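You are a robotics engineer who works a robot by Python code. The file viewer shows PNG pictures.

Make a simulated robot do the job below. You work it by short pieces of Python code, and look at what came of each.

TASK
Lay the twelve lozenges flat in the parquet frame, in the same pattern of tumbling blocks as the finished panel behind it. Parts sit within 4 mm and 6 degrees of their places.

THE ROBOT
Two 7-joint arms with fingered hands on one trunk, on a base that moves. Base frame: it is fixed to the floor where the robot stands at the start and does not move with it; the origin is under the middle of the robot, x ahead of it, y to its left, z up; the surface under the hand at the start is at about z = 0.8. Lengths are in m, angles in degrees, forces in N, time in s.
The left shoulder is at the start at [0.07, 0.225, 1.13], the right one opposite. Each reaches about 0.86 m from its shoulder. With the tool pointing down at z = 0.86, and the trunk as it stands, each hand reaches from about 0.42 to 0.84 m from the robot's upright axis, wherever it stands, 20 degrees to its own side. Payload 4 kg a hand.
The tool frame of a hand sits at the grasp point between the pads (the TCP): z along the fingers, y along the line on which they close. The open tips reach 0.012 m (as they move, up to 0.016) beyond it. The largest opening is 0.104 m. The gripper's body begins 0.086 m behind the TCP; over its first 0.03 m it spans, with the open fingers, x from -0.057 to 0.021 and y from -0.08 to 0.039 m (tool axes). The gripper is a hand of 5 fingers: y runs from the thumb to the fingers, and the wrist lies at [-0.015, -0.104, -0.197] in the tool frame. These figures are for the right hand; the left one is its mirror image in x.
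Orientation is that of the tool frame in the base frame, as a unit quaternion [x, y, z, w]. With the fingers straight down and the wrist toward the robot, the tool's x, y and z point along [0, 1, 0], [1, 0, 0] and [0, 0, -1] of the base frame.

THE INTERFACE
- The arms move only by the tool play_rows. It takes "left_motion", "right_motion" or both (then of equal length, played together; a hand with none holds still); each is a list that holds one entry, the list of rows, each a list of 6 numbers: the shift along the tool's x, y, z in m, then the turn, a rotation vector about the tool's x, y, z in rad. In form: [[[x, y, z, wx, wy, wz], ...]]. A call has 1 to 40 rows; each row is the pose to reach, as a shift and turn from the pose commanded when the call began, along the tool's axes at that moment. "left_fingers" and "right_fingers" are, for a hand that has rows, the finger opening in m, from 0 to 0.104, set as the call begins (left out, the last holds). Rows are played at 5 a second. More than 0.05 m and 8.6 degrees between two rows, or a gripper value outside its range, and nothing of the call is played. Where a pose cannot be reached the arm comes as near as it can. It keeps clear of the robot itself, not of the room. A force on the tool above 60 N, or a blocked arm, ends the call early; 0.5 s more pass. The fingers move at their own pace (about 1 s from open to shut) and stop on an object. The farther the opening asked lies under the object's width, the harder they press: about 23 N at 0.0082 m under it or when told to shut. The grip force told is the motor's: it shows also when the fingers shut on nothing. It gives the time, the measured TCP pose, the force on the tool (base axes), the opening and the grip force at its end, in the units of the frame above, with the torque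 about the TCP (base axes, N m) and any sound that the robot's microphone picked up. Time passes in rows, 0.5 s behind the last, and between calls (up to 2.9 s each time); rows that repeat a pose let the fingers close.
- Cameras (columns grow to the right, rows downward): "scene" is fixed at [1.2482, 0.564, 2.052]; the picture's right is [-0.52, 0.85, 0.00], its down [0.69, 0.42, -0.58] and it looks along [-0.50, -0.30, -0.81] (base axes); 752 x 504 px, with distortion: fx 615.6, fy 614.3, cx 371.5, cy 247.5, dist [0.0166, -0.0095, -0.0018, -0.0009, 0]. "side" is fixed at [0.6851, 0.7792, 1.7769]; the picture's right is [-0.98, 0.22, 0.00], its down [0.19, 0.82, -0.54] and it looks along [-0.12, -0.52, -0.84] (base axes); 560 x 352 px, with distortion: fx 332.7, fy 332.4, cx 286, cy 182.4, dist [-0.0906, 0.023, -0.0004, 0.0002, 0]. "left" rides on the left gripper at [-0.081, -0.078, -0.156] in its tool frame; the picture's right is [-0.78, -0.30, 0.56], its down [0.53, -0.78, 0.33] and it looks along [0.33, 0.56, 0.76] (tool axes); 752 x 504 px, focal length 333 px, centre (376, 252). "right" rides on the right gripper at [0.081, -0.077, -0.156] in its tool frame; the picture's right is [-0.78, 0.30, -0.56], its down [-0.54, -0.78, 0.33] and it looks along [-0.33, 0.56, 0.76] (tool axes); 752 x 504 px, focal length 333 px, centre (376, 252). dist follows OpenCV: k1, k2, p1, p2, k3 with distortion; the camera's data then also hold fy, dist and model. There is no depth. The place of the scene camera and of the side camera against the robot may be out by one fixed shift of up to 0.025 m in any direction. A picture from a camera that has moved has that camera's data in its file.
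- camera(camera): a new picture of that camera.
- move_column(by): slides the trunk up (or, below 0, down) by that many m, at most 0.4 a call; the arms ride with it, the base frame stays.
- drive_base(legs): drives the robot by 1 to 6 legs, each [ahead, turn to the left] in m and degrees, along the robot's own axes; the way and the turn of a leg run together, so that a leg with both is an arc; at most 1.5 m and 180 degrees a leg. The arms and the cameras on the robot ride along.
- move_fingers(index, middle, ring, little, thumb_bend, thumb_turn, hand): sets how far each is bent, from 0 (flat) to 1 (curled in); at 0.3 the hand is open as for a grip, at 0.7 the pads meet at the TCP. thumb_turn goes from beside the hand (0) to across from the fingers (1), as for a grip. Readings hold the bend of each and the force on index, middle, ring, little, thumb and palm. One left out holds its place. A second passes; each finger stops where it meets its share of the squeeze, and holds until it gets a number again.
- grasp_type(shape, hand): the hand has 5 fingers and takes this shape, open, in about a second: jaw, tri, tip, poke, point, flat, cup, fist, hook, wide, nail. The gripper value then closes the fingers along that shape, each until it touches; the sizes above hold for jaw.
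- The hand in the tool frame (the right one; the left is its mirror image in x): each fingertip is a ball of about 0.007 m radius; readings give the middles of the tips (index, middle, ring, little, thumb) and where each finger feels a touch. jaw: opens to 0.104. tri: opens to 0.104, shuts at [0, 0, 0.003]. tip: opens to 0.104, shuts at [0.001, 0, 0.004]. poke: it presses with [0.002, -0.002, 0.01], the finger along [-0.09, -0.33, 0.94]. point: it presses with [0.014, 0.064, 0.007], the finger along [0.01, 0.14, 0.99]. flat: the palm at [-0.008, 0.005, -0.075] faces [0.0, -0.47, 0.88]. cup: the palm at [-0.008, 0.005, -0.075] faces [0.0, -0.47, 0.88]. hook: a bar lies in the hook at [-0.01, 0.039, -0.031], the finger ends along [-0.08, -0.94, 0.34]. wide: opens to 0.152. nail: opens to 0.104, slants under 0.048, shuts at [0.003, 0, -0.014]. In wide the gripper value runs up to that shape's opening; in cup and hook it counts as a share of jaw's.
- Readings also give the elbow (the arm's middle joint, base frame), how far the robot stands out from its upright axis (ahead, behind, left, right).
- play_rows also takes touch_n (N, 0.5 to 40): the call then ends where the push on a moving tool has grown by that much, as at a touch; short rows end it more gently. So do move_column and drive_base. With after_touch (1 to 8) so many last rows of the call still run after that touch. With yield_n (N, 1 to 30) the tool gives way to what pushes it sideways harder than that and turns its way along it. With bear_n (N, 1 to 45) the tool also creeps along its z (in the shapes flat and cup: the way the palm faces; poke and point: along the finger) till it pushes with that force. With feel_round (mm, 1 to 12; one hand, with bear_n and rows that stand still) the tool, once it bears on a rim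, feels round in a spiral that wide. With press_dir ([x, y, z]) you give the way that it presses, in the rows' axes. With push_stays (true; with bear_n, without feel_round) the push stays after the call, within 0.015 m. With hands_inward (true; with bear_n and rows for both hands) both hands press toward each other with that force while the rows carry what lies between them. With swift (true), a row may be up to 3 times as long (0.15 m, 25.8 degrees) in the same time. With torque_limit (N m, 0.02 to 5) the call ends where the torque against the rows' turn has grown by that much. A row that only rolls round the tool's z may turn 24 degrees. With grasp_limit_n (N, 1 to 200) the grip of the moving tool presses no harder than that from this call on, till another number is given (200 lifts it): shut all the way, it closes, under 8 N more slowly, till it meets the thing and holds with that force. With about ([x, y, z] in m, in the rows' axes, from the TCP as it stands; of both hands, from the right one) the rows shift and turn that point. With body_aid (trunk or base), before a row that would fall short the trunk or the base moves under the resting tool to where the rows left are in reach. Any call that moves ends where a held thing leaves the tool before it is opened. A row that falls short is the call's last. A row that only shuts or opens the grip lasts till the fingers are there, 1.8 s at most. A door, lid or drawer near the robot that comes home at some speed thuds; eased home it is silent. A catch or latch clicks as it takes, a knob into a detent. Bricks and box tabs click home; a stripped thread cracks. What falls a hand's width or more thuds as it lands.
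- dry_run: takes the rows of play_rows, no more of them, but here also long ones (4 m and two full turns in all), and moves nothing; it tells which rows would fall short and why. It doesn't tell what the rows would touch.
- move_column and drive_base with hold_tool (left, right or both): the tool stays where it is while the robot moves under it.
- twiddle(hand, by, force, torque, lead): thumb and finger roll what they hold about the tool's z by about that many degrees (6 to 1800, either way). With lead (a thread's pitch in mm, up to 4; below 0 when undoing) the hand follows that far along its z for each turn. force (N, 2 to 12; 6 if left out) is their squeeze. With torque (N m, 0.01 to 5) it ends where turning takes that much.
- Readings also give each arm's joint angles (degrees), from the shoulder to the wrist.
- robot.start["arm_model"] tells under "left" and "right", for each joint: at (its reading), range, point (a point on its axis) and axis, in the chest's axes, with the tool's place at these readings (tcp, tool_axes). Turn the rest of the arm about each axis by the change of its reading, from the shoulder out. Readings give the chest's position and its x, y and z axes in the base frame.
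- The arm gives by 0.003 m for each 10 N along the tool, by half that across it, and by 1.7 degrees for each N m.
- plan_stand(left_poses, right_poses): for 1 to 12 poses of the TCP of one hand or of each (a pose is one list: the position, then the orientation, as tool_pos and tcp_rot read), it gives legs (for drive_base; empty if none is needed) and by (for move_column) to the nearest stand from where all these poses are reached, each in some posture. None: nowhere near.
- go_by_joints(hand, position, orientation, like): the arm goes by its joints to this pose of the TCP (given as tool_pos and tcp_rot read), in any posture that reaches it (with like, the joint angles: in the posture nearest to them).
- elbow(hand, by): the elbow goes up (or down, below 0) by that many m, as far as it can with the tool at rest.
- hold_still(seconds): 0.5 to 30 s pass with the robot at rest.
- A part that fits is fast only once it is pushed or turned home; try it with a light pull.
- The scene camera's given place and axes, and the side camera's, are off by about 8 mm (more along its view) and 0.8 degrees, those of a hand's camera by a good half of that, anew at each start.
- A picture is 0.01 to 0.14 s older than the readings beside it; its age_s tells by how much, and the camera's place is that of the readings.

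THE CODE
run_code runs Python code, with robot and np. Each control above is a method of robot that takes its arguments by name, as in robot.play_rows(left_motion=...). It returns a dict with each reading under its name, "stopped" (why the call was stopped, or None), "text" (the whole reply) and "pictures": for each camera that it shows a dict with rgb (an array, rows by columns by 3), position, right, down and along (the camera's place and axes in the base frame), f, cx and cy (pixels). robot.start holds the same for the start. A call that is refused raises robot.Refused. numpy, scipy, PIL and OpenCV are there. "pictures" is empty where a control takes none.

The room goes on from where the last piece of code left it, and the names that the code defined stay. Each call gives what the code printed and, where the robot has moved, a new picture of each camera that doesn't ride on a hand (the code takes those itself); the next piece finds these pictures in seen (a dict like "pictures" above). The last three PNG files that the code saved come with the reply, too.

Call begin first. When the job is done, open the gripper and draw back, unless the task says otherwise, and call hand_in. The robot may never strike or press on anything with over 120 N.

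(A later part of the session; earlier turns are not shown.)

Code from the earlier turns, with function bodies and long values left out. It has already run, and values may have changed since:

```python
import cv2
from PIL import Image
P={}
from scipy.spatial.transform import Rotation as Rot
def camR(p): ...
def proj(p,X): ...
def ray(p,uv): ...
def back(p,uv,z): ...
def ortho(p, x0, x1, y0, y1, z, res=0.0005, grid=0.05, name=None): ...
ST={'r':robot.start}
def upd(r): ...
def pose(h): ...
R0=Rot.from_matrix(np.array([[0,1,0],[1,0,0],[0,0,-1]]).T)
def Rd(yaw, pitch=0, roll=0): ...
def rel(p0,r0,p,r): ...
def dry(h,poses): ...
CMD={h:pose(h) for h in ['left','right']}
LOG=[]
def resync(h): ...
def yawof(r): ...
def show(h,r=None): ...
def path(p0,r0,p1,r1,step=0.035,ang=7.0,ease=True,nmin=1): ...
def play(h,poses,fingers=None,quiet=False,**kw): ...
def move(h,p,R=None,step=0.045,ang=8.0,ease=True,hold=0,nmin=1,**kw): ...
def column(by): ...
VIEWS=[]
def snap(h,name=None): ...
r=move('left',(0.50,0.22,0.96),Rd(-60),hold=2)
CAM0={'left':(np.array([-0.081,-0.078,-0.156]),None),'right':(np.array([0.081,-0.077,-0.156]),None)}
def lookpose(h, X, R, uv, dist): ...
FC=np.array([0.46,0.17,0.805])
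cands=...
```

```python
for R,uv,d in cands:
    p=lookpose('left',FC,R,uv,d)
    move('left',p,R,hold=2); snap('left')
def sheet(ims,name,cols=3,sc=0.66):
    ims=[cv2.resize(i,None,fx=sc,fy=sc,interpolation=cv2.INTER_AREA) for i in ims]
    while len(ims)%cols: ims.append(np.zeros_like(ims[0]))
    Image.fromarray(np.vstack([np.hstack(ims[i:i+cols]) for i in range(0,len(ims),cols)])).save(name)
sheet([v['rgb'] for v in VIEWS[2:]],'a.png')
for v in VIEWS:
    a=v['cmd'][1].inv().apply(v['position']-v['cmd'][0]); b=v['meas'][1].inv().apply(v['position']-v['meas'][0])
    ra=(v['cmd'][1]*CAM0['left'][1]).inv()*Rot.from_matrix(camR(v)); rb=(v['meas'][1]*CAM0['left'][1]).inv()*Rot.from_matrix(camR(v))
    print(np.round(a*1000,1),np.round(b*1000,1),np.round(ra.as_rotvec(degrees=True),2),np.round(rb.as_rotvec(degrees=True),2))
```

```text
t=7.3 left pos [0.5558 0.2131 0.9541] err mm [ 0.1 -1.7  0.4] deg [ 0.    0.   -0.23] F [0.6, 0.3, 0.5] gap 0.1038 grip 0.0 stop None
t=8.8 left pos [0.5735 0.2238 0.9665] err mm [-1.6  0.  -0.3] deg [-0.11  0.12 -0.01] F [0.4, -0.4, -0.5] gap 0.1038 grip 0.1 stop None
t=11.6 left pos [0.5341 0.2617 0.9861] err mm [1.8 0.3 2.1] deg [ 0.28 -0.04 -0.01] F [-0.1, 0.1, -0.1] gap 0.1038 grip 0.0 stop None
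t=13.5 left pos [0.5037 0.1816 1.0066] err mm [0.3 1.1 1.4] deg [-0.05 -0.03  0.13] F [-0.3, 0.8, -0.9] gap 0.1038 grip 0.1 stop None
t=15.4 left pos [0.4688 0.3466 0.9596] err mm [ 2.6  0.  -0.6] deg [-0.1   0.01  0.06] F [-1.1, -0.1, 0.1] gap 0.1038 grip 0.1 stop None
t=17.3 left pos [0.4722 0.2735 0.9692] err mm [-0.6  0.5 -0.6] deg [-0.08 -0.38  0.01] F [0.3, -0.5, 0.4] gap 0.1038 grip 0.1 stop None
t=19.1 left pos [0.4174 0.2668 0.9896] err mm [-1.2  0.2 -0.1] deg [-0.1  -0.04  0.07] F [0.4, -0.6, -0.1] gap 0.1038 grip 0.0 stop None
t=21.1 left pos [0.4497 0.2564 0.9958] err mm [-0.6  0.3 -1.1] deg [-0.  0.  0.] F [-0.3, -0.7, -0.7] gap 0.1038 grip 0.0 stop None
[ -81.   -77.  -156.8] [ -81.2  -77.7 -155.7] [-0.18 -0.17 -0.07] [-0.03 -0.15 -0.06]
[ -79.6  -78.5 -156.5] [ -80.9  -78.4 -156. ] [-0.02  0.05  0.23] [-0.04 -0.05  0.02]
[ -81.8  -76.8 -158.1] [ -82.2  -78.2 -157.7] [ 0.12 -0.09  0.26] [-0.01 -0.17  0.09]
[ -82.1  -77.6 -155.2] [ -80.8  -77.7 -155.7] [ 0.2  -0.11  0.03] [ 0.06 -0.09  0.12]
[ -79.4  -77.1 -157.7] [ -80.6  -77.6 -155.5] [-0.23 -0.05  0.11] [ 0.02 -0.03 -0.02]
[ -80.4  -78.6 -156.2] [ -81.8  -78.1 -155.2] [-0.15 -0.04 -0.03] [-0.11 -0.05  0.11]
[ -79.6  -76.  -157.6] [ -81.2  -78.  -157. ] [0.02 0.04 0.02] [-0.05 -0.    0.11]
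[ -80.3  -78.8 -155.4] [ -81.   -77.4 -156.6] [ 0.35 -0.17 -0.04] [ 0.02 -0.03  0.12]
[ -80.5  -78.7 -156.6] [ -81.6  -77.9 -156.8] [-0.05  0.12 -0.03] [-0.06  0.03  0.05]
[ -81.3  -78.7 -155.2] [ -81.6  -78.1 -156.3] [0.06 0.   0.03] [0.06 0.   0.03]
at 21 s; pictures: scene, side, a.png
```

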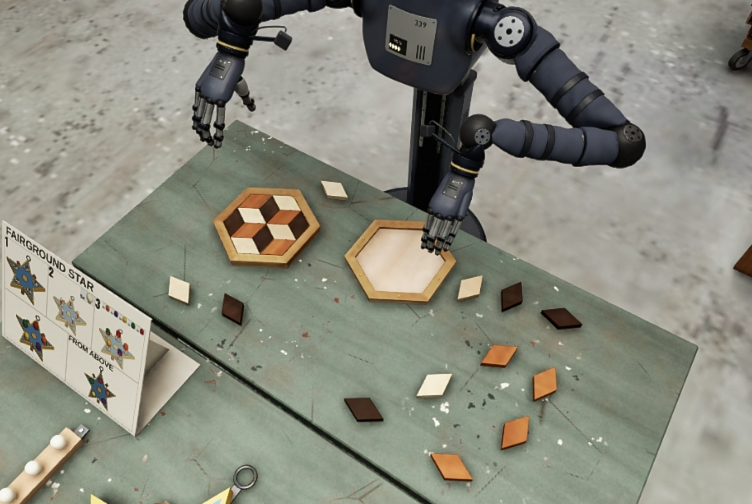

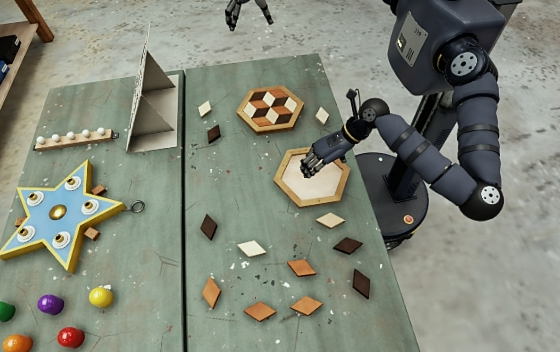

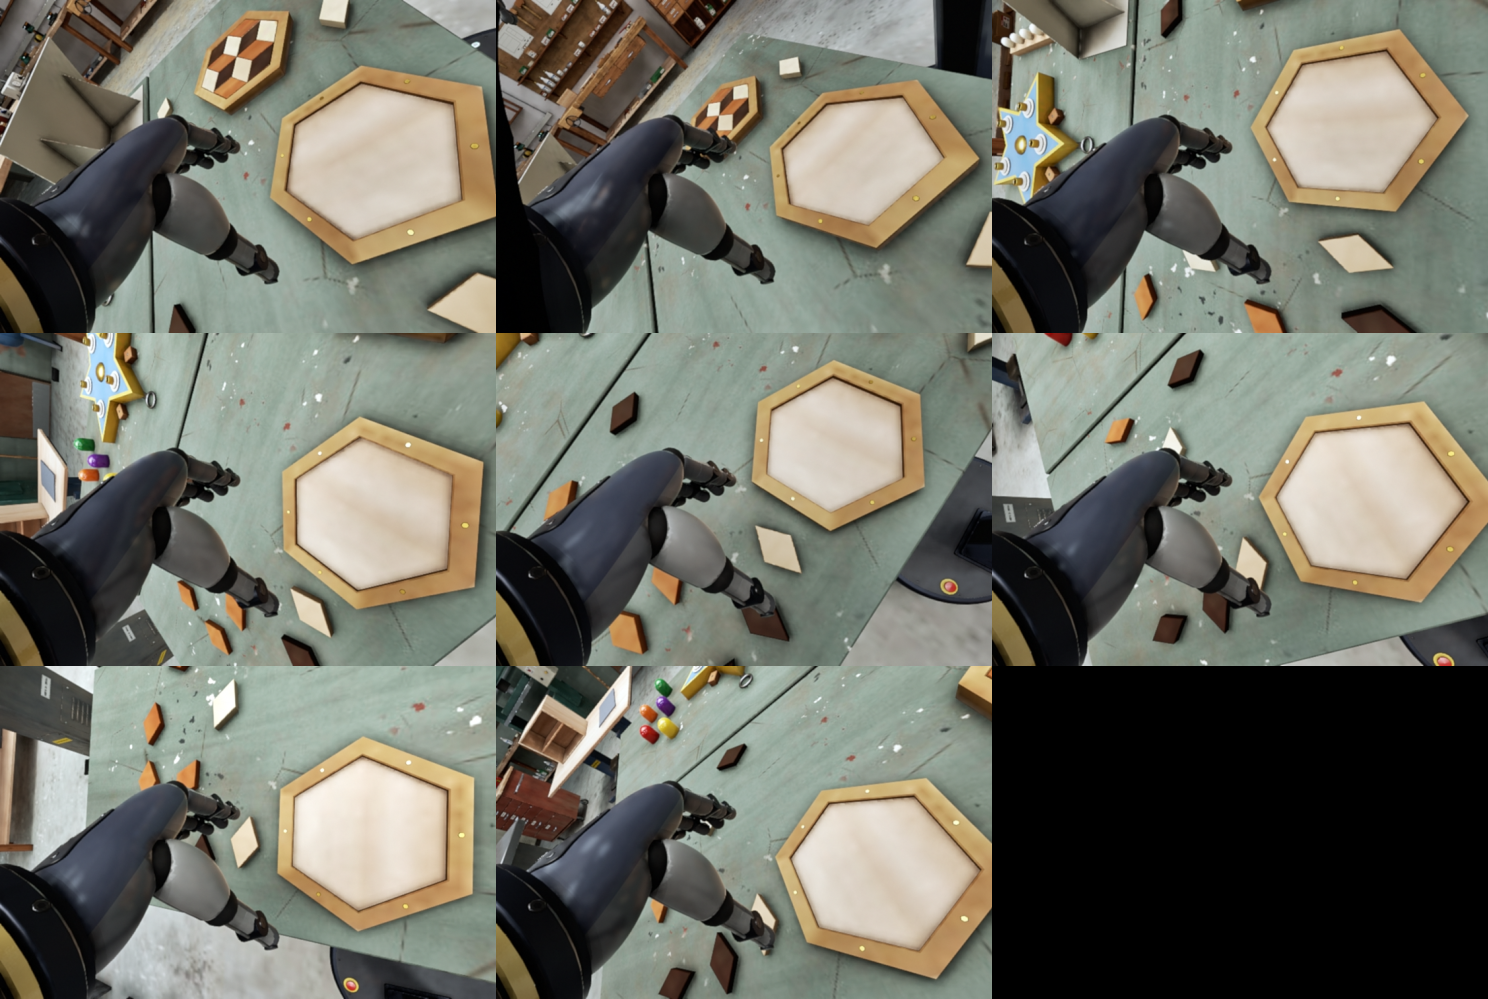

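```python
from scipy.optimize import least_squares
from scipy.ndimage import map_coordinates, gaussian_filter
def corr(p,c):
    # c: 3 shift (camera axes, m), 3 rotvec (camera axes)
    q=dict(p); Rm=camR(p); u,_,vt=np.linalg.svd(Rm); Rm=u@vt
    q['position']=p['position']+Rm@c[:3]
    Rn=Rm@Rot.from_rotvec(c[3:6]).as_matrix()
    q['right'],q['down'],q['along']=Rn.T
    return q
def hexpts(cx,cy,th,r,z,off=0):
    a=th+np.radians(off+60*np.arange(6))
    return np.c_[cx+r*np.cos(a),cy+r*np.sin(a),np.full(6,z)]
def finddot(p,X,win):
    res=0.0002; n=int(win/res)+30
    g=np.arange(-n,n+1)*res; A,B=np.meshgrid(g,g,indexing='ij')
    uv=proj(p,np.stack([X[0]+A,X[1]+B,np.full_like(A,X[2])],-1)).astype(np.float32)
    c=proj(p,X)
    if not(8<c[0]<744 and 8<c[1]<496): return None,0
    im=cv2.remap(p['rgb'].astype(np.float32),uv[...,0],uv[...,1],cv2.INTER_CUBIC,borderMode=cv2.BORDER_REPLICATE)
    G=im[...,1]
    inner=gaussian_filter(G,7)
    ring=np.max([np.roll(gaussian_filter(G,3),(int(round(24*np.cos(a))),int(round(24*np.sin(a)))),(0,1)) for a in np.linspace(0,2*np.pi,12,endpoint=False)],0)
    sc=inner-ring; sc[:30]=sc[-30:]=-99; sc[:,:30]=sc[:,-30:]=-99
    i,j=np.unravel_index(sc.argmax(),sc.shape)
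    m=((np.arange(2*n+1)[:,None]-i)**2+(np.arange(2*n+1)[None]-j)**2)<22**2
    w=np.clip(G-(ring[i,j]+0.4*sc[i,j]),0,0.3*sc[i,j])*m
    if w.sum()<=0: return None,0
    Y=np.array([X[0]+(w*A).sum()/w.sum(),X[1]+(w*B).sum()/w.sum(),X[2]])
    return proj(p,Y),sc[i,j]
par=np.r_[np.zeros(6),0.461,0.168,np.radians(-3),0.111,0.805]
CV=VIEWS[:10]
for it,win in enumerate([0.02,0.008,0.004]):
    obs=[]
    for vi,v in enumerate(CV):
        q=corr(v,par[:6]); D=hexpts(*par[6:11],off=30)
        for k in range(6):
            uv,s=finddot(q,D[k],win)
            if uv is not None and s>14: obs.append((vi,k,uv))
    def f(x):
        D=hexpts(*x[6:11],off=30); qs=[corr(v,x[:6]) for v in CV]
        return np.concatenate([proj(qs[vi],D[k])-uv for vi,k,uv in obs])
    s=least_squares(f,par,loss='soft_l1',f_scale=0.5,x_scale=0.001); par=s.x
    print(len(obs),np.round(par[:3]*1000,2),np.round(np.degrees(par[3:6]),3),np.round(par[6:],5),np.median(np.abs(s.fun)))
for o,e in zip(obs,s.fun.reshape(-1,2)): print(o[0],o[1],np.round(e,2),end=' | ')
```

```text
53 [3.35 3.27 0.65] [-0.284  0.345  0.646] [ 0.4499   0.16882 -0.074    0.10604  0.82194] 0.42923998172807387
52 [3.49 3.13 1.32] [-0.263  0.38   0.761] [ 0.44991  0.16886 -0.07586  0.10581  0.82192] 0.4199295134672383
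52 [3.48 3.13 1.32] [-0.262  0.38   0.762] [ 0.44991  0.16886 -0.07588  0.10581  0.82192] 0.41979843006620854
0 0 [0.63 0.44] | 0 1 [0.68 0.21] | 0 2 [0.27 0.16] | 0 3 [0.33 0.16] | 0 4 [0.38 0.27] | 0 5 [0.62 0.27] | 1 0 [ 0.29 -0.41] | 1 1 [ 0.31 -0.83] | 1 2 [ 0.43 -0.91] | 1 3 [ 0.41 -1.51] | 1 4 [ 0.19 -1.13] | 1 5 [ 0.1  -0.67] | 2 0 [0.14 1.25] | 2 1 [-0.6  1.2] | 2 2 [-0.62  1.34] | 2 3 [-0.27  1.02] | 2 5 [-0.01  1.07] | 3 0 [-0.9  -0.13] | 3 1 [-1.3  -0.46] | 4 0 [0.31 0.48] | 4 1 [0.44 0.53] | 4 2 [0.61 0.62] | 4 3 [0.89 0.34] | 4 4 [0.74 0.04] | 4 5 [0.31 0.26] | 5 0 [-0.5   0.11] | 5 1 [-0.11 -0.27] | 5 3 [-1.05 -0.16] | 5 4 [-0.65  0.06] | 5 5 [-0.7  -0.01] | 6 0 [-1.11 -0.5 ] | 6 1 [-1.19 -0.71] | 6 2 [-1.49 -0.89] | 6 5 [-1.24 -0.34] | 7 0 [ 0.76 -0.03] | 7 1 [1.01 0.37] | 7 2 [1.36 0.3 ] | 7 3 [ 1.55 -0.07] | 7 4 [ 1.53 -0.25] | 7 5 [ 1.1  -0.23] | 8 0 [-0.12 -0.22] | 8 1 [-0.08 -0.3 ] | 8 2 [-0.24 -0.6 ] | 8 3 [-0.59 -0.72] | 8 4 [-0.97 -0.41] | 8 5 [-0.48 -0.02] | 9 0 [-0.24  0.24] | 9 1 [-0.24  0.45] | 9 2 [-0.23  0.54] | 9 3 [-0.1   0.43] | 9 4 [-0.11 -0.14] | 9 5 [-0.4 -0. ] |
at 21 s; pictures: none, as the robot has not moved
```

```python
CAMN={}
def meanmount(h):
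    vs=[v for v in VIEWS if v.get('hand')==h]
    c=np.mean([v['meas'][1].inv().apply(v['position']-v['meas'][0]) for v in vs],0)
    R=Rot.concatenate([v['meas'][1].inv()*Rot.from_matrix(camR(v)) for v in vs]).mean()
    return c,R
CAMN['left']=meanmount('left')
def toolpose(v,w):
    c,Rc=CAMN[v['hand']]
    Ra=Rot.from_matrix(camR(v))*Rc.inv(); pa=v['position']-Ra.apply(c)
    w=np.array(w,float)/np.sum(w)
    R=Rot.concatenate([Ra,v['meas'][1],v['cmd'][1]]).mean(weights=w)
    pc=w[0]*v['position']+w[1]*(v['meas'][0]+v['meas'][1].apply(c))+w[2]*(v['cmd'][0]+v['cmd'][1].apply(c))
    return pc-R.apply(c),R
def withpose(v,tp):
    c,Rc=CAMN[v['hand']]; q=dict(v); q['position']=tp[0]+tp[1].apply(c)
    q['right'],q['down'],q['along']=(tp[1]*Rc).as_matrix().T; q['tool']=tp
    return q
for w in [(1,0,0),(0,1,0),(0,0,1),(1,1,0),(1,1,1)]:
    V2=[withpose(v,toolpose(v,w)) for v in CV]
    def f(x):
        D=hexpts(*x[6:11],off=30); qs=[corr(v,x[:6]) for v in V2]
        return np.concatenate([proj(qs[vi],D[k])-uv for vi,k,uv in obs])
    s=least_squares(f,par,x_scale=0.001); x=s.x
    cov=np.linalg.inv(s.jac.T@s.jac)*np.mean(s.fun**2)*5
    print(w,np.round(x[:3]*1000,2),np.round(np.degrees(x[3:6]),3),np.round(x[6:],5),np.sqrt(np.mean(s.fun**2)).round(3))
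print(np.round(np.sqrt(np.diag(cov))*1000,2))
ims=[ortho(corr(CV[i],par[:6]),0.29,0.61,0.02,0.42,0.822,res=0.0005) for i in [4,7,6,8]]
sheet(ims,'a.png',2,1.0)
```

```text
(1, 0, 0) [3.85 3.76 1.04] [-0.215  0.309  0.667] [ 0.44983  0.16896 -0.07469  0.10587  0.82177] 0.658
(0, 1, 0) [4.43 3.73 0.01] [-0.556  0.255  0.092] [ 0.44941  0.16859 -0.06308  0.10677  0.81949] 0.432
(0, 0, 1) [ 3.58  2.21 -4.36] [-1.183  0.032 -0.502] [ 0.44917  0.16818 -0.04872  0.10865  0.81762] 0.758
(1, 1, 0) [4.16 3.75 0.55] [-0.385  0.281  0.379] [ 0.44962  0.16878 -0.06888  0.10631  0.82064] 0.487
(1, 1, 1) [ 4.01  3.26 -1.03] [-0.651  0.193  0.083] [ 0.44948  0.16859 -0.06211  0.10706  0.81964] 0.428
[1.31 1.3  1.08 3.49 3.72 3.52 0.2  0.22 3.43 0.38 0.73]
at 21 s; pictures: a.png
```

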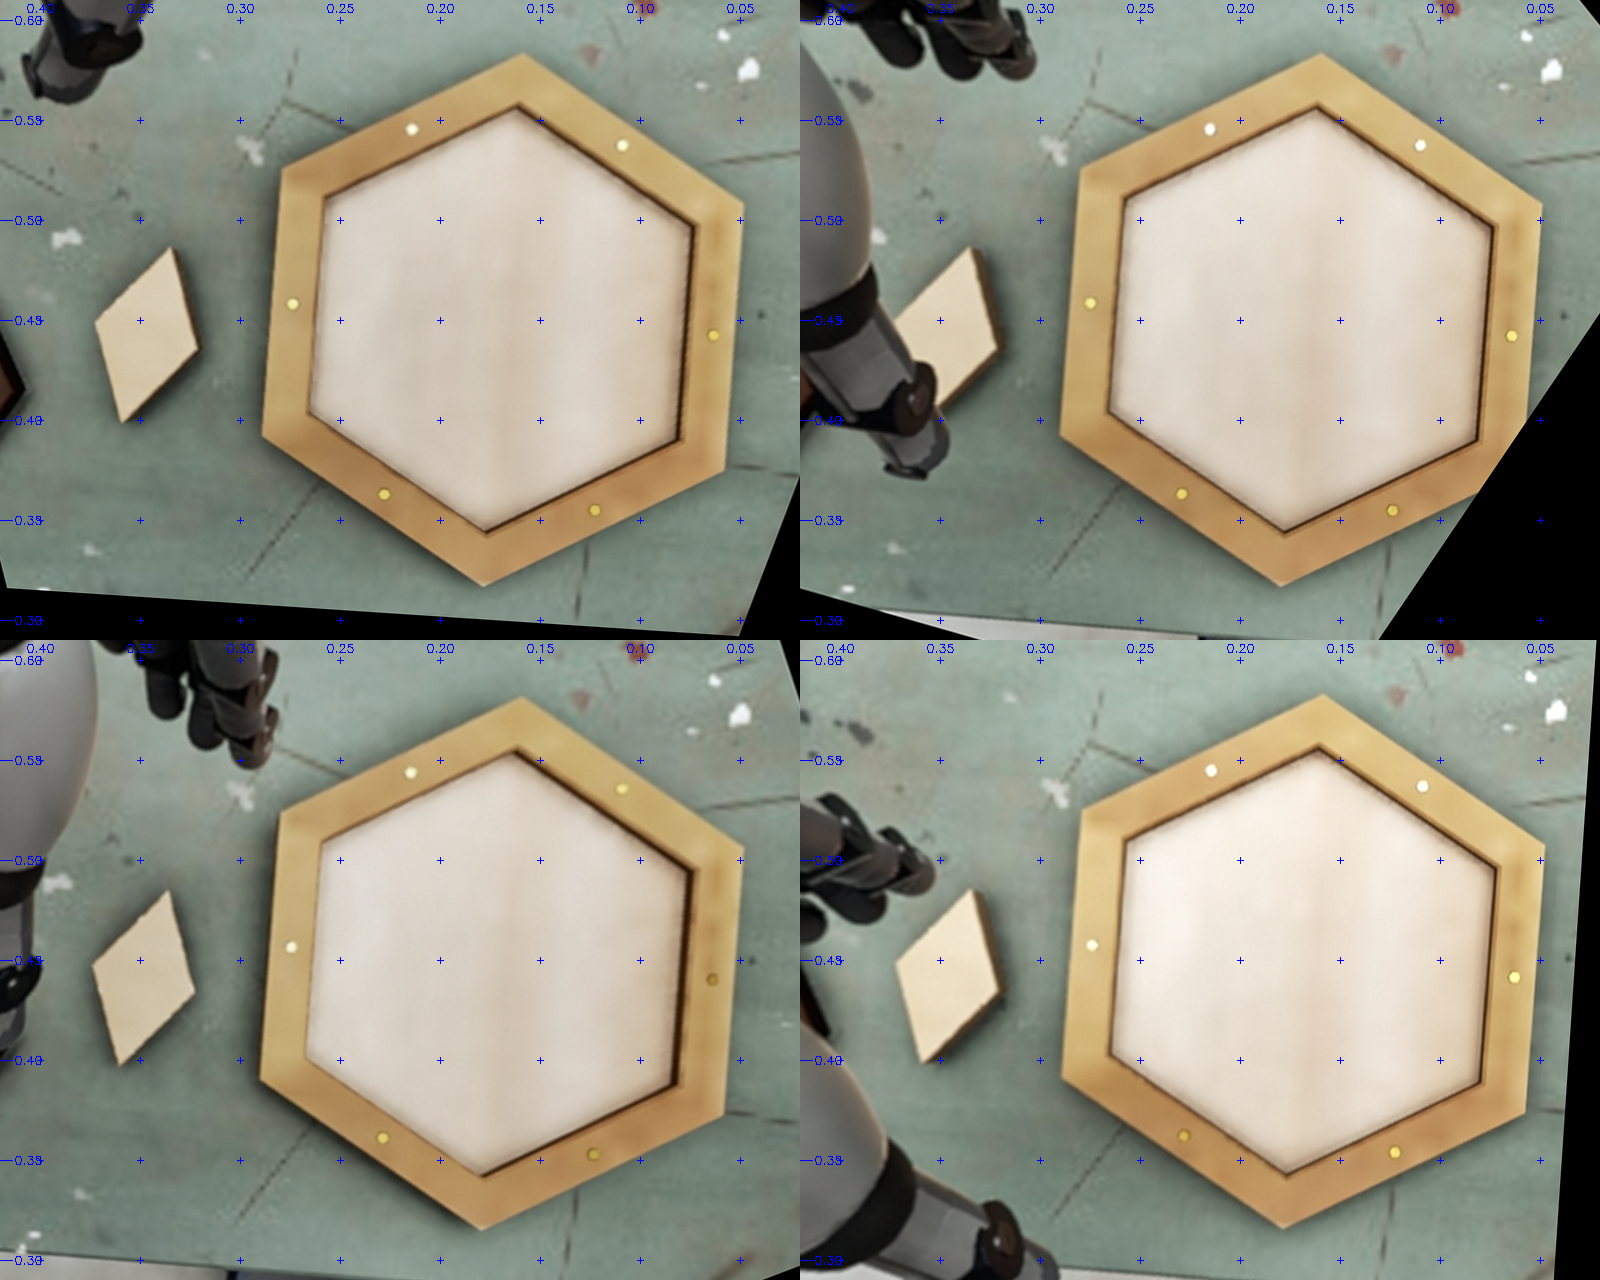

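```python
def still(h,n=3,**kw):
    return play(h,[CMD[h]]*n,**kw)
ims=[]
for sh in ['tri','tip','nail','jaw']:
    r=upd(robot.grasp_type(shape=sh,hand='left'))
    for g in [0.060,0.045]:
        r=still('left',4,fingers=g,quiet=True)
        print(sh,g,r['left_finger_gap'],r['left_bend'],(np.array(r['left_fingertips'])*1000).round(1).tolist())
    ims.append(snap('left')['rgb'])
sheet(ims,'a.png',2,1.0)
```

```text
tri 0.06 0.0588 [0.47, 0.47, 0.95, 0.96, 0.47, 1.0] [[-9.4, 36.5, 4.0], [8.5, 37.4, 4.1], [25.4, -7.5, -55.3], [37.0, -8.4, -62.1], [-0.5, -37.8, 3.3]]
tri 0.045 0.0463 [0.53, 0.53, 0.95, 0.96, 0.51, 1.0] [[-8.4, 30.0, 4.3], [9.0, 29.8, 4.5], [25.4, -7.5, -55.3], [36.3, -7.2, -61.6], [0.0, -29.5, 3.2]]
tip 0.06 0.059 [0.47, 0.93, 0.95, 0.96, 0.47, 1.0] [[-0.5, 36.4, 4.3], [8.6, -4.0, -47.0], [25.4, -7.5, -55.3], [35.6, -7.8, -60.4], [-1.1, -38.2, 3.3]]
tip 0.045 0.0452 [0.52, 0.93, 0.95, 0.96, 0.53, 1.0] [[0.3, 29.6, 3.5], [8.6, -4.0, -47.0], [25.4, -7.5, -55.3], [35.8, -8.4, -61.6], [-1.4, -30.2, 3.3]]
nail 0.06 0.0596 [0.5, 0.93, 0.95, 0.96, 0.38, 1.0] [[0.1, 37.4, -5.7], [8.6, -4.0, -47.0], [25.4, -7.5, -55.3], [35.8, -8.4, -61.6], [0.2, -38.7, -6.0]]
nail 0.045 0.0436 [0.61, 0.93, 0.95, 0.96, 0.4, 1.0] [[-0.5, 29.7, -12.5], [8.6, -4.0, -47.0], [25.4, -7.5, -55.3], [35.8, -8.4, -61.6], [-1.0, -29.9, -14.1]]
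jaw 0.06 0.0603 [0.47, 0.47, 0.47, 0.48, 0.47, 1.0] [[-6.2, 36.7, 3.7], [10.7, 36.6, 4.5], [27.4, 37.3, -0.7], [42.2, 35.5, -10.7], [0.0, -38.4, 2.6]]
jaw 0.045 0.0452 [0.53, 0.53, 0.52, 0.53, 0.53, 1.0] [[-5.9, 29.6, 3.7], [11.1, 29.8, 3.9], [27.0, 30.5, -0.5], [42.8, 31.7, -12.0], [0.7, -29.8, 2.7]]
at 38 s; pictures: scene, side, a.png
```

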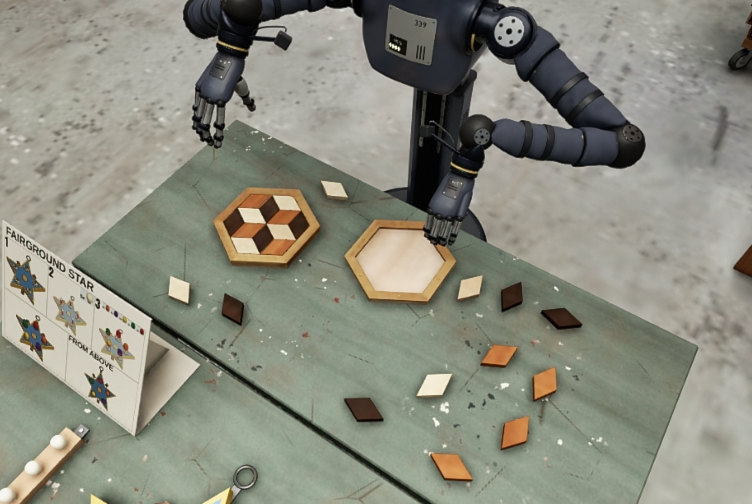

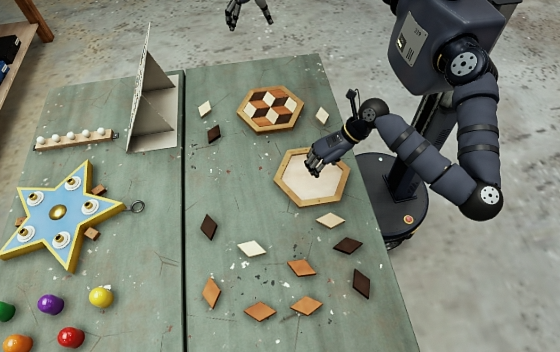

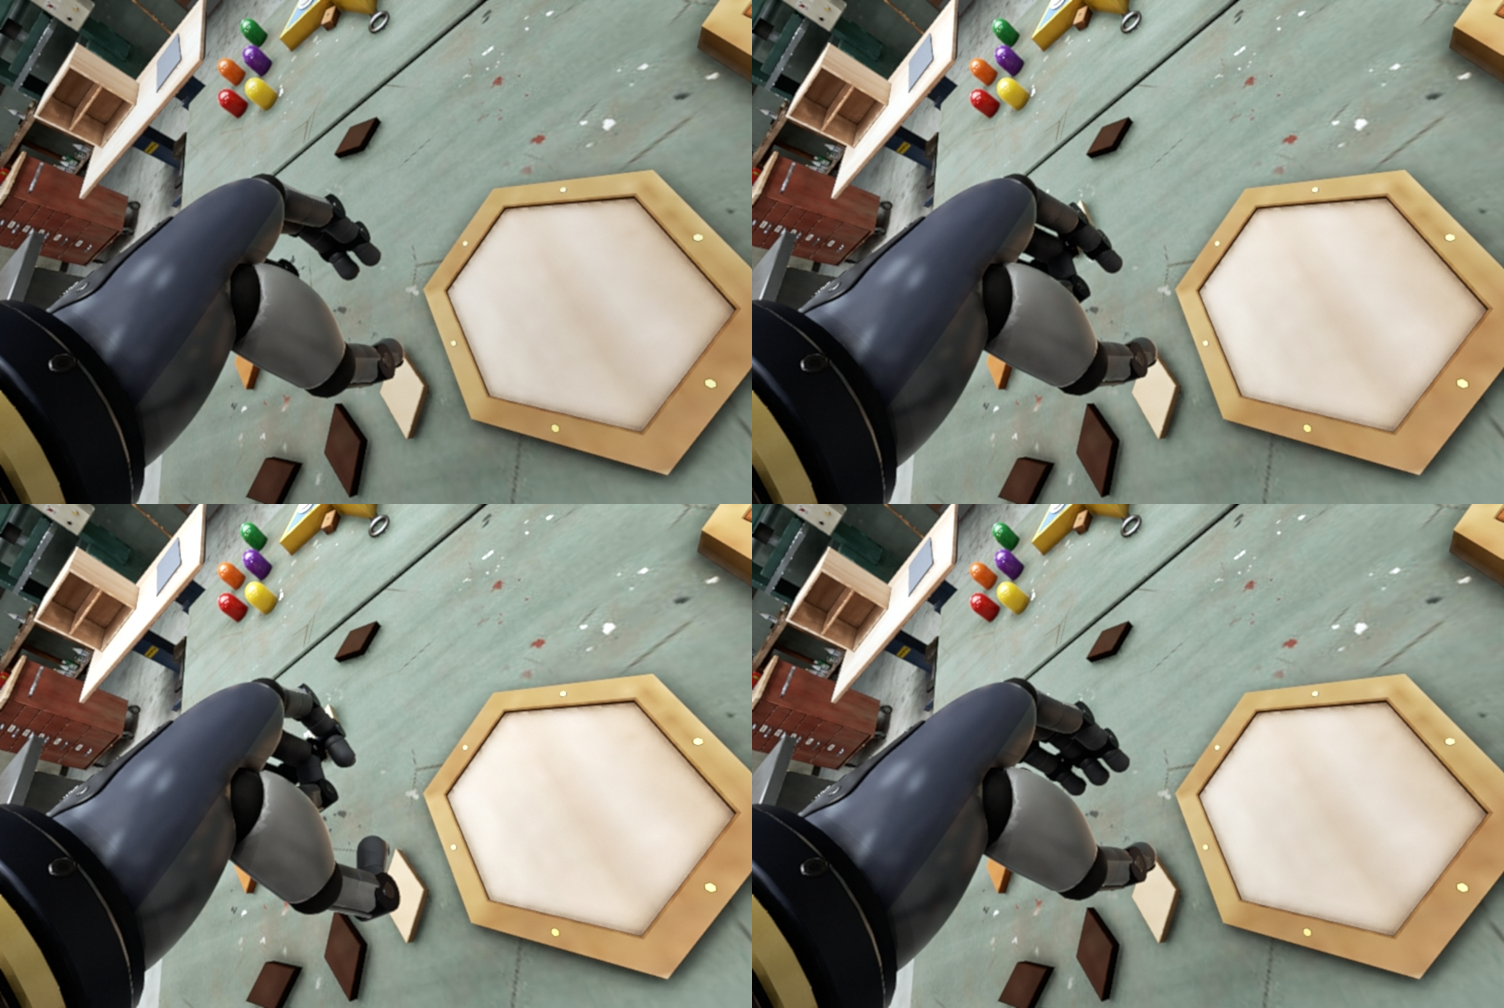

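```python
upd(robot.grasp_type(shape='tri',hand='left'))
def tipsW(h):
    p,R=pose(h); return p+R.apply(np.array(ST['r'][h+'_fingertips']))
def touchdown(h,zmin,n=1.5,step=0.002,**kw):
    p0,r0=CMD[h]
    ps=path(p0,r0,np.r_[p0[:2],zmin],r0,step=step,ease=False)
    return play(h,ps,touch_n=n,**kw)
move('left',(0.63,0.28,0.88),Rd(-30),fingers=0.062)
move('left',(0.63,0.28,0.84),hold=2)
snap('left')
r=touchdown('left',0.805,2.0)
print(r['text'][:300]); 
r=still('left',4); print(r['left_mean force'],r['left_finger forces'],tipsW('left')[[0,1,4]].round(4))
snap('left','a.png')
move('left',CMD['left'][0]+[0,0,0.06],Rd(-30))
move('left',(0.45,0.17,0.88),Rd(-30))
move('left',(0.45,0.17,0.84),hold=2)
snap('left')
r=touchdown('left',0.805,2.0)
r=still('left',4); print(r['left_mean force'],r['left_finger forces'],tipsW('left')[[0,1,4]].round(4))
snap('left','b.png')
move('left',CMD['left'][0]+[0,0,0.06],Rd(-30));
```

```text
t=40.9 left pos [0.6305 0.2824 0.8798] err mm [ 0.5  2.4 -0.2] deg [0.1  0.06 0.16] F [-0.7, 0.5, -0.1] gap 0.0609 grip 0.0 stop None
t=41.7 left pos [0.6296 0.2835 0.8403] err mm [-0.4  3.5  0.3] deg [0.1  0.06 0.26] F [0.1, 0.3, 0.1] gap 0.0609 grip 0.0 stop None
t=45.5 left pos [0.6305 0.2804 0.8113] err mm [0.5 0.4 6.3] deg [ 0.16 -0.04  0.26] F [0.3, 0.4, 0.3] gap 0.0609 grip 0.0 stop stopped in row 17 (left hand): the force on the tool changed by as much as was asked; the commanded pose now lies on the row's line, as far along as the tool got
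time_s: 45.5
left_tool_pos: [0.6305, 0.2804, 0.8113]
left_tcp_rot: [0.865, 0.502, 0.001, -0.001]
left_wrist_force: [0.3, 0.4, 0.3]
left_torque: [-0.03, -0.06, 0.0]
left_finger_gap: 0.0609
left_grip_force: 0.0
left_shape: tri
left_bend: [0.46, 0.46, 0.95, 0.96, 0.47, 1.0]
left_finger forces: [0.0, 0.
t=46.6 left pos [0.6307 0.2805 0.8118] err mm [0.2 0.1 0.5] deg [-0.04 -0.16 -0.  ] F [-0.2, -0.4, 1.7] gap 0.0605 grip 0.0 stop None
[0.16, 0.42, 1.69] [0.0, 2.1, 0.0, 0.0, 0.0, 0.0] [[0.6599 0.2538 0.808 ]
 [0.6678 0.2678 0.8078]
 [0.5973 0.3003 0.8085]]
t=47.5 left pos [0.63   0.281  0.8715] err mm [-0.5  0.6  0.2] deg [ 0.16 -0.04 -0.25] F [0.0, -0.7, 0.1] gap 0.0604 grip 0.1 stop None
t=49.5 left pos [0.4499 0.1725 0.8802] err mm [-0.1  2.5  0.2] deg [-0.   -0.   -0.25] F [0.8, -0.6, -0.8] gap 0.0604 grip 0.1 stop None
t=50.4 left pos [0.4495 0.1701 0.8405] err mm [-0.5  0.1  0.5] deg [-0.11  0.2  -0.25] F [-0.4, 0.6, 0.9] gap 0.0604 grip 0.1 stop None
t=53.4 left pos [0.4502 0.1705 0.8216] err mm [ 0.2  0.5 16.6] deg [-0.16  0.04 -0.25] F [-0.2, 0.0, 0.4] gap 0.0604 grip 0.0 stop stopped in row 12 (left hand): the force on the tool changed by as much as was asked; the commanded pose now lies on the row's line, as far along as the tool got
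t=54.2 left pos [0.449  0.1701 0.8213] err mm [-1.2 -0.4 -0.3] deg [ 0.08  0.31 -0.  ] F [-0.6, 0.3, 0.9] gap 0.0611 grip 0.0 stop None
[-0.24, 0.21, 0.5] [0.0, 0.5, 0.0, 0.1, 0.0, 0.0] [[0.4779 0.1431 0.8174]
 [0.4864 0.157  0.8173]
 [0.4158 0.1902 0.8183]]
t=55.0 left pos [0.449  0.17   0.8813] err mm [-1.2 -0.5 -0.3] deg [ 0.04  0.16 -0.25] F [-0.2, 0.5, -0.2] gap 0.0609 grip 0.0 stop None
at 55 s; pictures: scene, side, a.png, b.png
```

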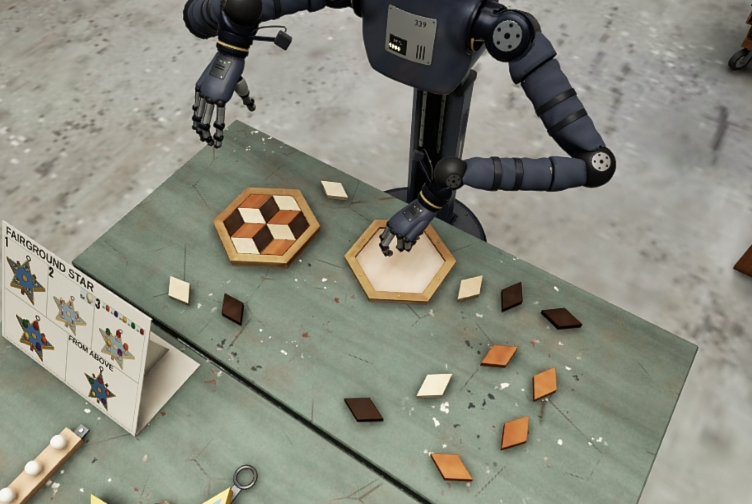

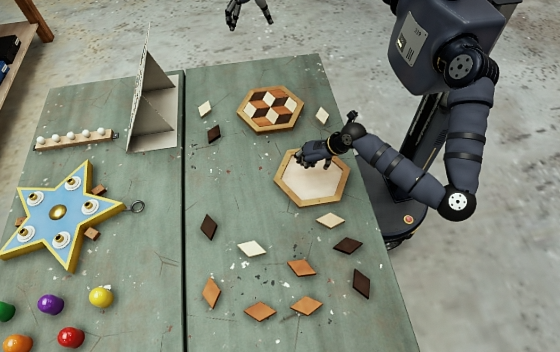

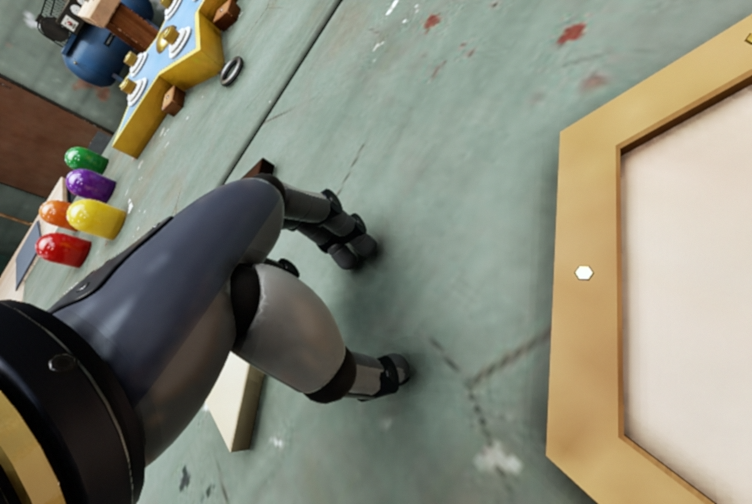

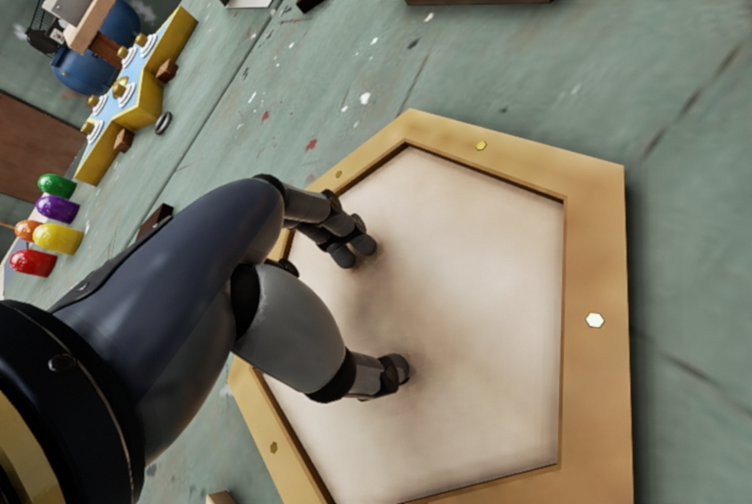

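```python
def crop(p,x0,y0,x1,y1,k,name=None):
    im=np.array(Image.fromarray(p['rgb'][y0:y1,x0:x1]).resize(((x1-x0)*k,(y1-y0)*k),Image.BICUBIC))
    if name: Image.fromarray(im).save(name)
    return im
crop(VIEWS[-3],540,60,752,260,5,'a.png')
T0=np.array([0.443,0.346,0.81])
NV=len(VIEWS)
move('left',(0.46,0.25,0.93),Rd(-30))
for R,uv,d in [(Rd(-30),(480,270),0.24),(Rd(0),(450,230),0.25),(Rd(-70),(470,250),0.24)]:
    p=lookpose('left',T0,R,uv,d); print(p.round(3))
    assert p[2]>0.85
    move('left',p,R,hold=5); snap('left')
sheet([v['rgb'] for v in VIEWS[NV:]],'b.png',2,1.0)
```

```text
t=56.3 left pos [0.4588 0.2489 0.9289] err mm [-1.2 -1.1 -1.1] deg [-0.27  0.24 -0.35] F [-0.4, 0.6, -0.1] gap 0.0609 grip 0.1 stop None
[0.454 0.401 0.871]
t=58.6 left pos [0.4523 0.4028 0.8705] err mm [-1.2  1.8 -0.4] deg [ 0.02 -0.26  0.16] F [-0.3, -0.1, 0.2] gap 0.0609 grip 0.0 stop None
[0.389 0.396 0.863]
t=60.9 left pos [0.3895 0.3967 0.8625] err mm [ 0.3  0.9 -0.5] deg [0.   0.   0.16] F [-0.6, -0.6, 0.5] gap 0.0609 grip 0.1 stop None
[0.483 0.395 0.864]
t=64.8 left pos [0.4811 0.3949 0.864 ] err mm [-2.3 -0.  -0.5] deg [-0.11 -0.02  0.04] F [0.6, 1.3, 0.4] gap 0.0609 grip 0.1 stop None
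at 65 s; pictures: scene, side, a.png, b.png
```

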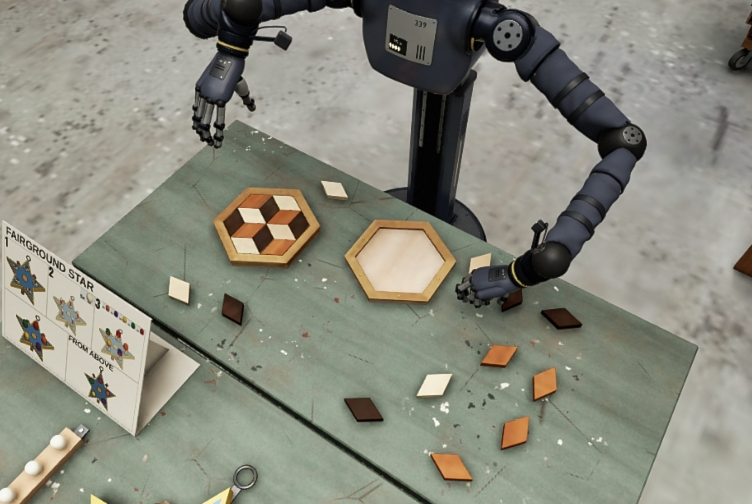

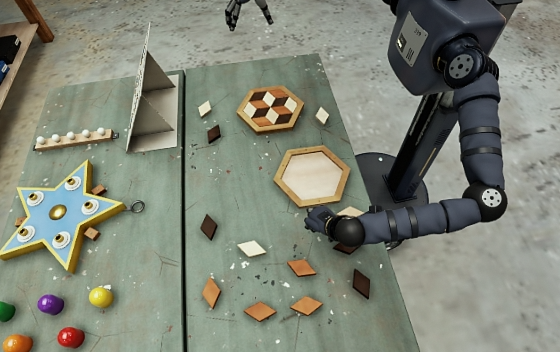

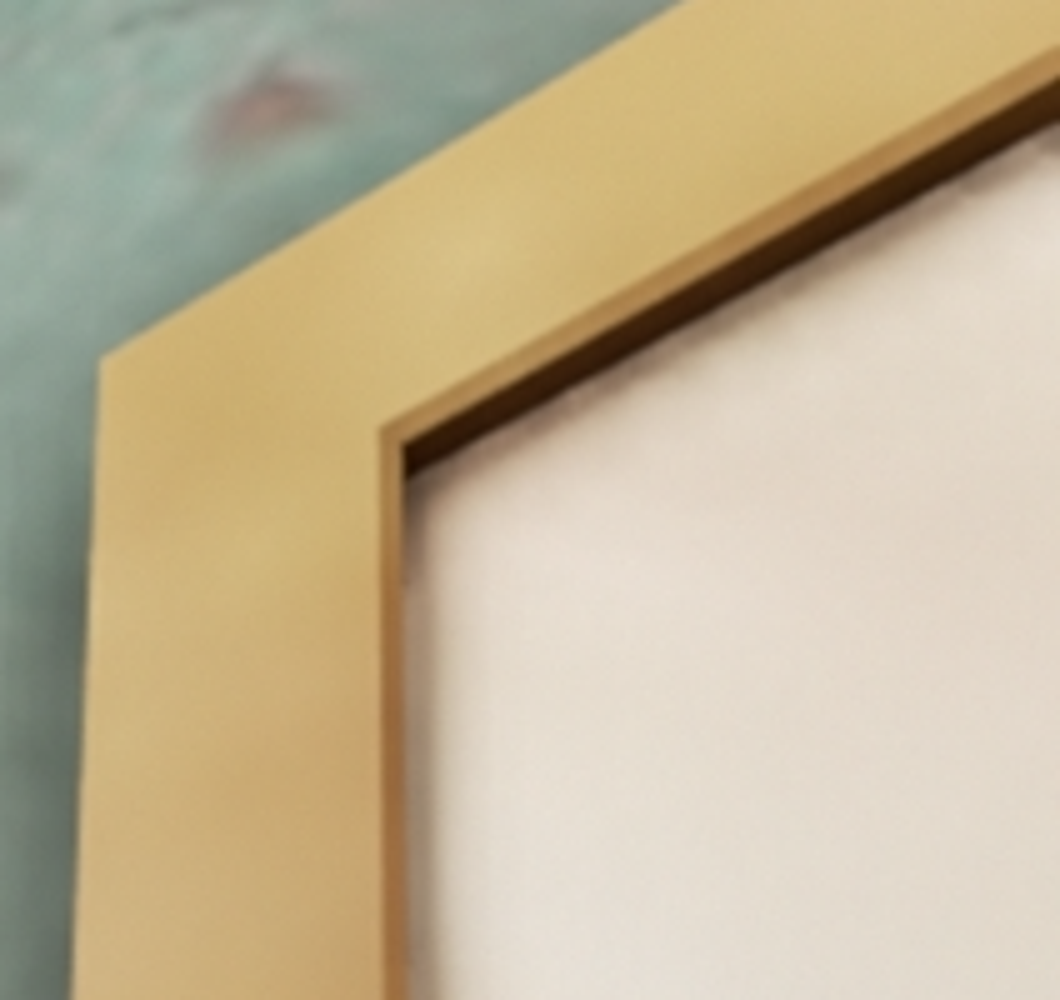

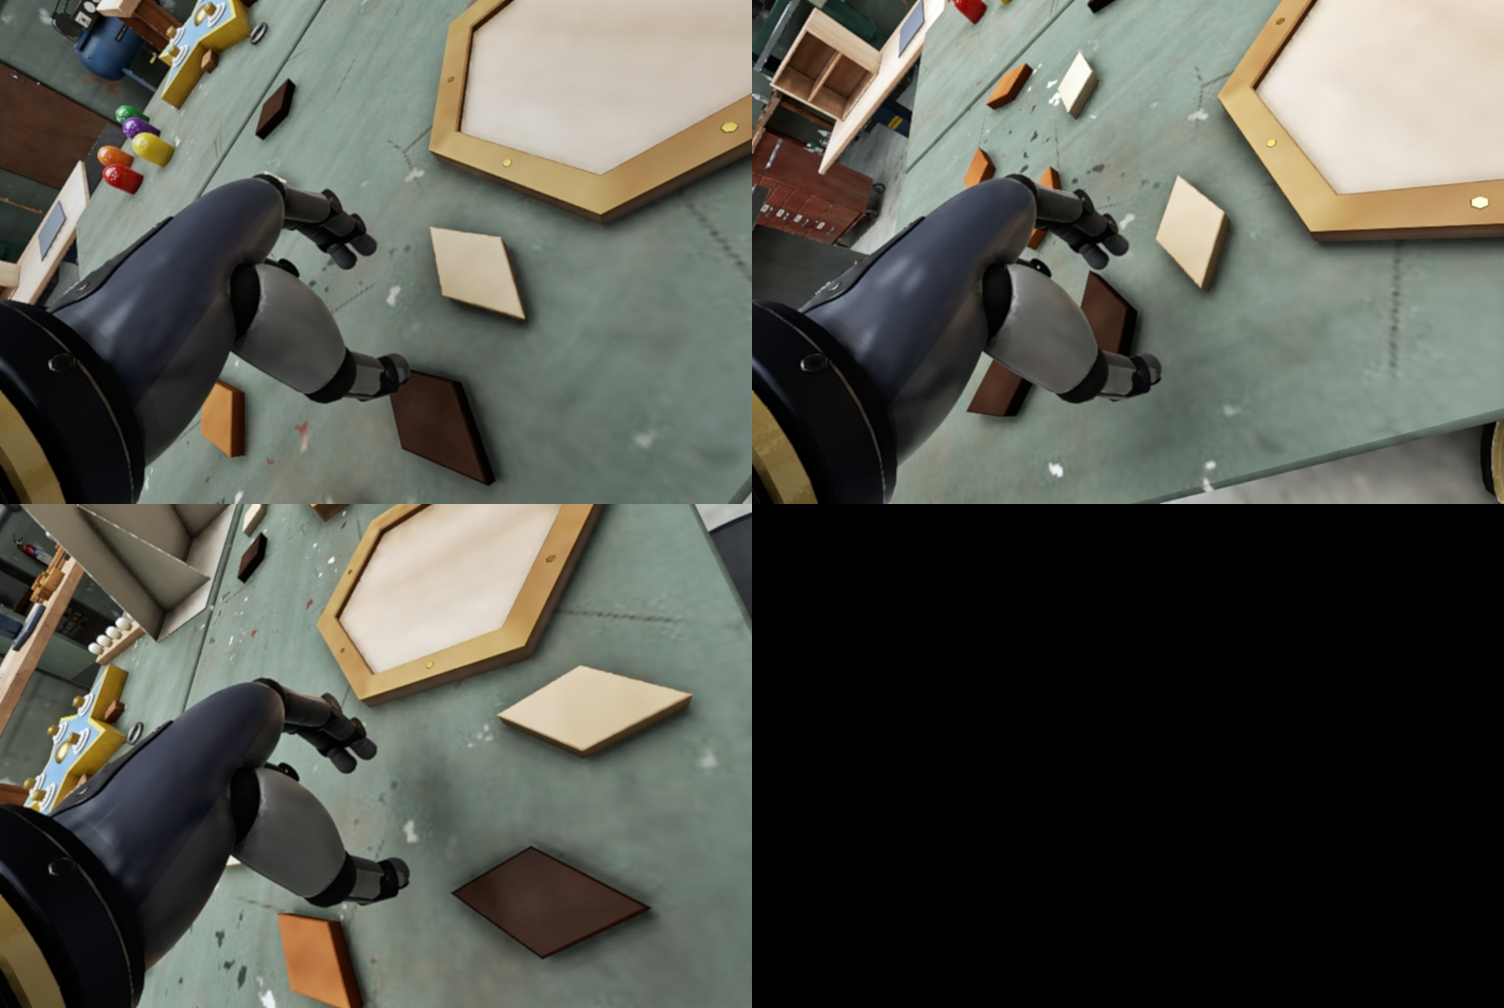

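```python
def handmask(h='left'):
    m=np.zeros((504,752),np.uint8)
    poly=np.array([[0,285],[40,295],[200,180],[270,165],[335,182],[372,205],[386,245],[372,268],[345,277],[320,262],[305,262],[335,300],[358,345],[400,345],[420,365],[432,410],[420,438],[395,432],[350,410],[310,410],[240,365],[200,425],[155,475],[150,504],[0,504]])
    cv2.fillPoly(m,[poly],1)
    return m if h=='left' else m[:,::-1].copy()
HM={h:handmask(h) for h in ['left','right']}
def chan(p,w):
    key=('ch',tuple(w))
    if key not in p: p[key]=gaussian_filter(p['rgb'].astype(np.float32)@np.array(w,np.float32),0.6)
    return p[key]
def edgepts(q,img,A,B,Cin,win,sign=1,n=12,thr=6,t0=0.12,mask=None,first=False):
    # edge A-B; Cin a point inside; sign=+1: inside brighter, -1 darker, 0 either
    a,b,c=proj(q,np.array([A,B,Cin]))
    if min(a[0],b[0])<-5000: return np.zeros((0,2)),np.zeros(0)
    ts=np.linspace(t0,1-t0,n); U=proj(q,A+np.outer(ts,B-A))
    d=(b-a)/np.linalg.norm(b-a); nn=np.array([-d[1],d[0]])
    if nn@(c-a)>0: nn=-nn
    s=np.arange(-win,win+0.01,0.25); out=[];tt=[]
    for u,t in zip(U,ts):
        if not(win+3<u[0]<img.shape[1]-win-4 and win+3<u[1]<img.shape[0]-win-4): continue
        if mask is not None and mask[int(u[1]),int(u[0])]: continue
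        pr=0
        for o in (-1,0,1):
            pts=u+o*d+np.outer(s,nn)
            pr=pr+map_coordinates(img,[pts[:,1],pts[:,0]],order=1)/3
        g=-np.gradient(gaussian_filter(pr,1.5,mode='nearest'),0.25)
        g=g*sign if sign else np.abs(g)
        i=g.argmax()
        if first:
            for j in range(1,len(g)-1):
                if g[j]>=g[j-1] and g[j]>=g[j+1] and g[j]>max(thr,first*g.max()): i=j;break
        if i==0 or i==len(s)-1 or g[i]<thr: continue
        dl=0.5*(g[i-1]-g[i+1])/(g[i-1]-2*g[i]+g[i+1]-1e-9)
        out.append(u+(s[i]+dl*0.25)*nn); tt.append(t)
    return np.array(out).reshape(-1,2),np.array(tt)
def linres(q,A,B,pts):
    a,b=proj(q,np.array([A,B])); d=(b-a)/np.linalg.norm(b-a)
    return (pts-a)@np.array([-d[1],d[0]])
def rh(x,y,th,s,z):
    # th: direction of long diagonal
    L=s*np.sqrt(3)/2; W=s/2; c,sn=np.cos(th),np.sin(th)
    return np.array([[x+L*c,y+L*sn,z],[x-W*sn,y+W*c,z],[x-L*c,y-L*sn,z],[x+W*sn,y-W*c,z]])
def vcam(v,c,d=np.zeros(6)):
    p,R=toolpose(v,(0.15,1,0.15)) if 'tp' not in v else v['tp']
    v['tp']=(p,R)
    cc,Rc=CAMN[v['hand']]; R2=Rot.from_rotvec(d[3:])*R; p2=p+d[:3]
    Rm=(R2*Rc).as_matrix()
    q={'f':v['f'],'cx':v['cx'],'cy':v['cy'],'rgb':v['rgb'],'position':p2+R2.apply(cc)+Rm@c[:3],'tool':(p2,R2)}
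    q['right'],q['down'],q['along']=(Rm@Rot.from_rotvec(c[3:6]).as_matrix()).T
    return q
# g: fx,fy,fth,rdot,ztop,rout, tx,ty,tth,ts,tz
c=np.array([0.0043,0.0036,0,*np.radians([-0.55,0.25,0.1])])
g=np.array([0.4494,0.1686,-0.063,0.1068,0.8195,0.1345,0.4435,0.349,np.radians(-16),0.053,0.8105])
CV=[v for v in VIEWS if v['hand']=='left']; CV=CV[:10]+CV[14:]
dv=np.zeros((len(CV),6))
ims=[]
for v in CV[-3:]+CV[-5:-4]:
    q=vcam(v,c); im=v['rgb'].copy()
    for poly in [hexpts(g[0],g[1],g[2],g[5],g[4]),rh(*g[6:11])]:
        cv2.polylines(im,[np.round(proj(q,poly)*16).astype(np.int32)],True,(255,0,0),1,cv2.LINE_AA,4)
    ims.append(im)
sheet(ims,'a.png',2,1.0)
```

```text
at 65 s; pictures: a.png
```

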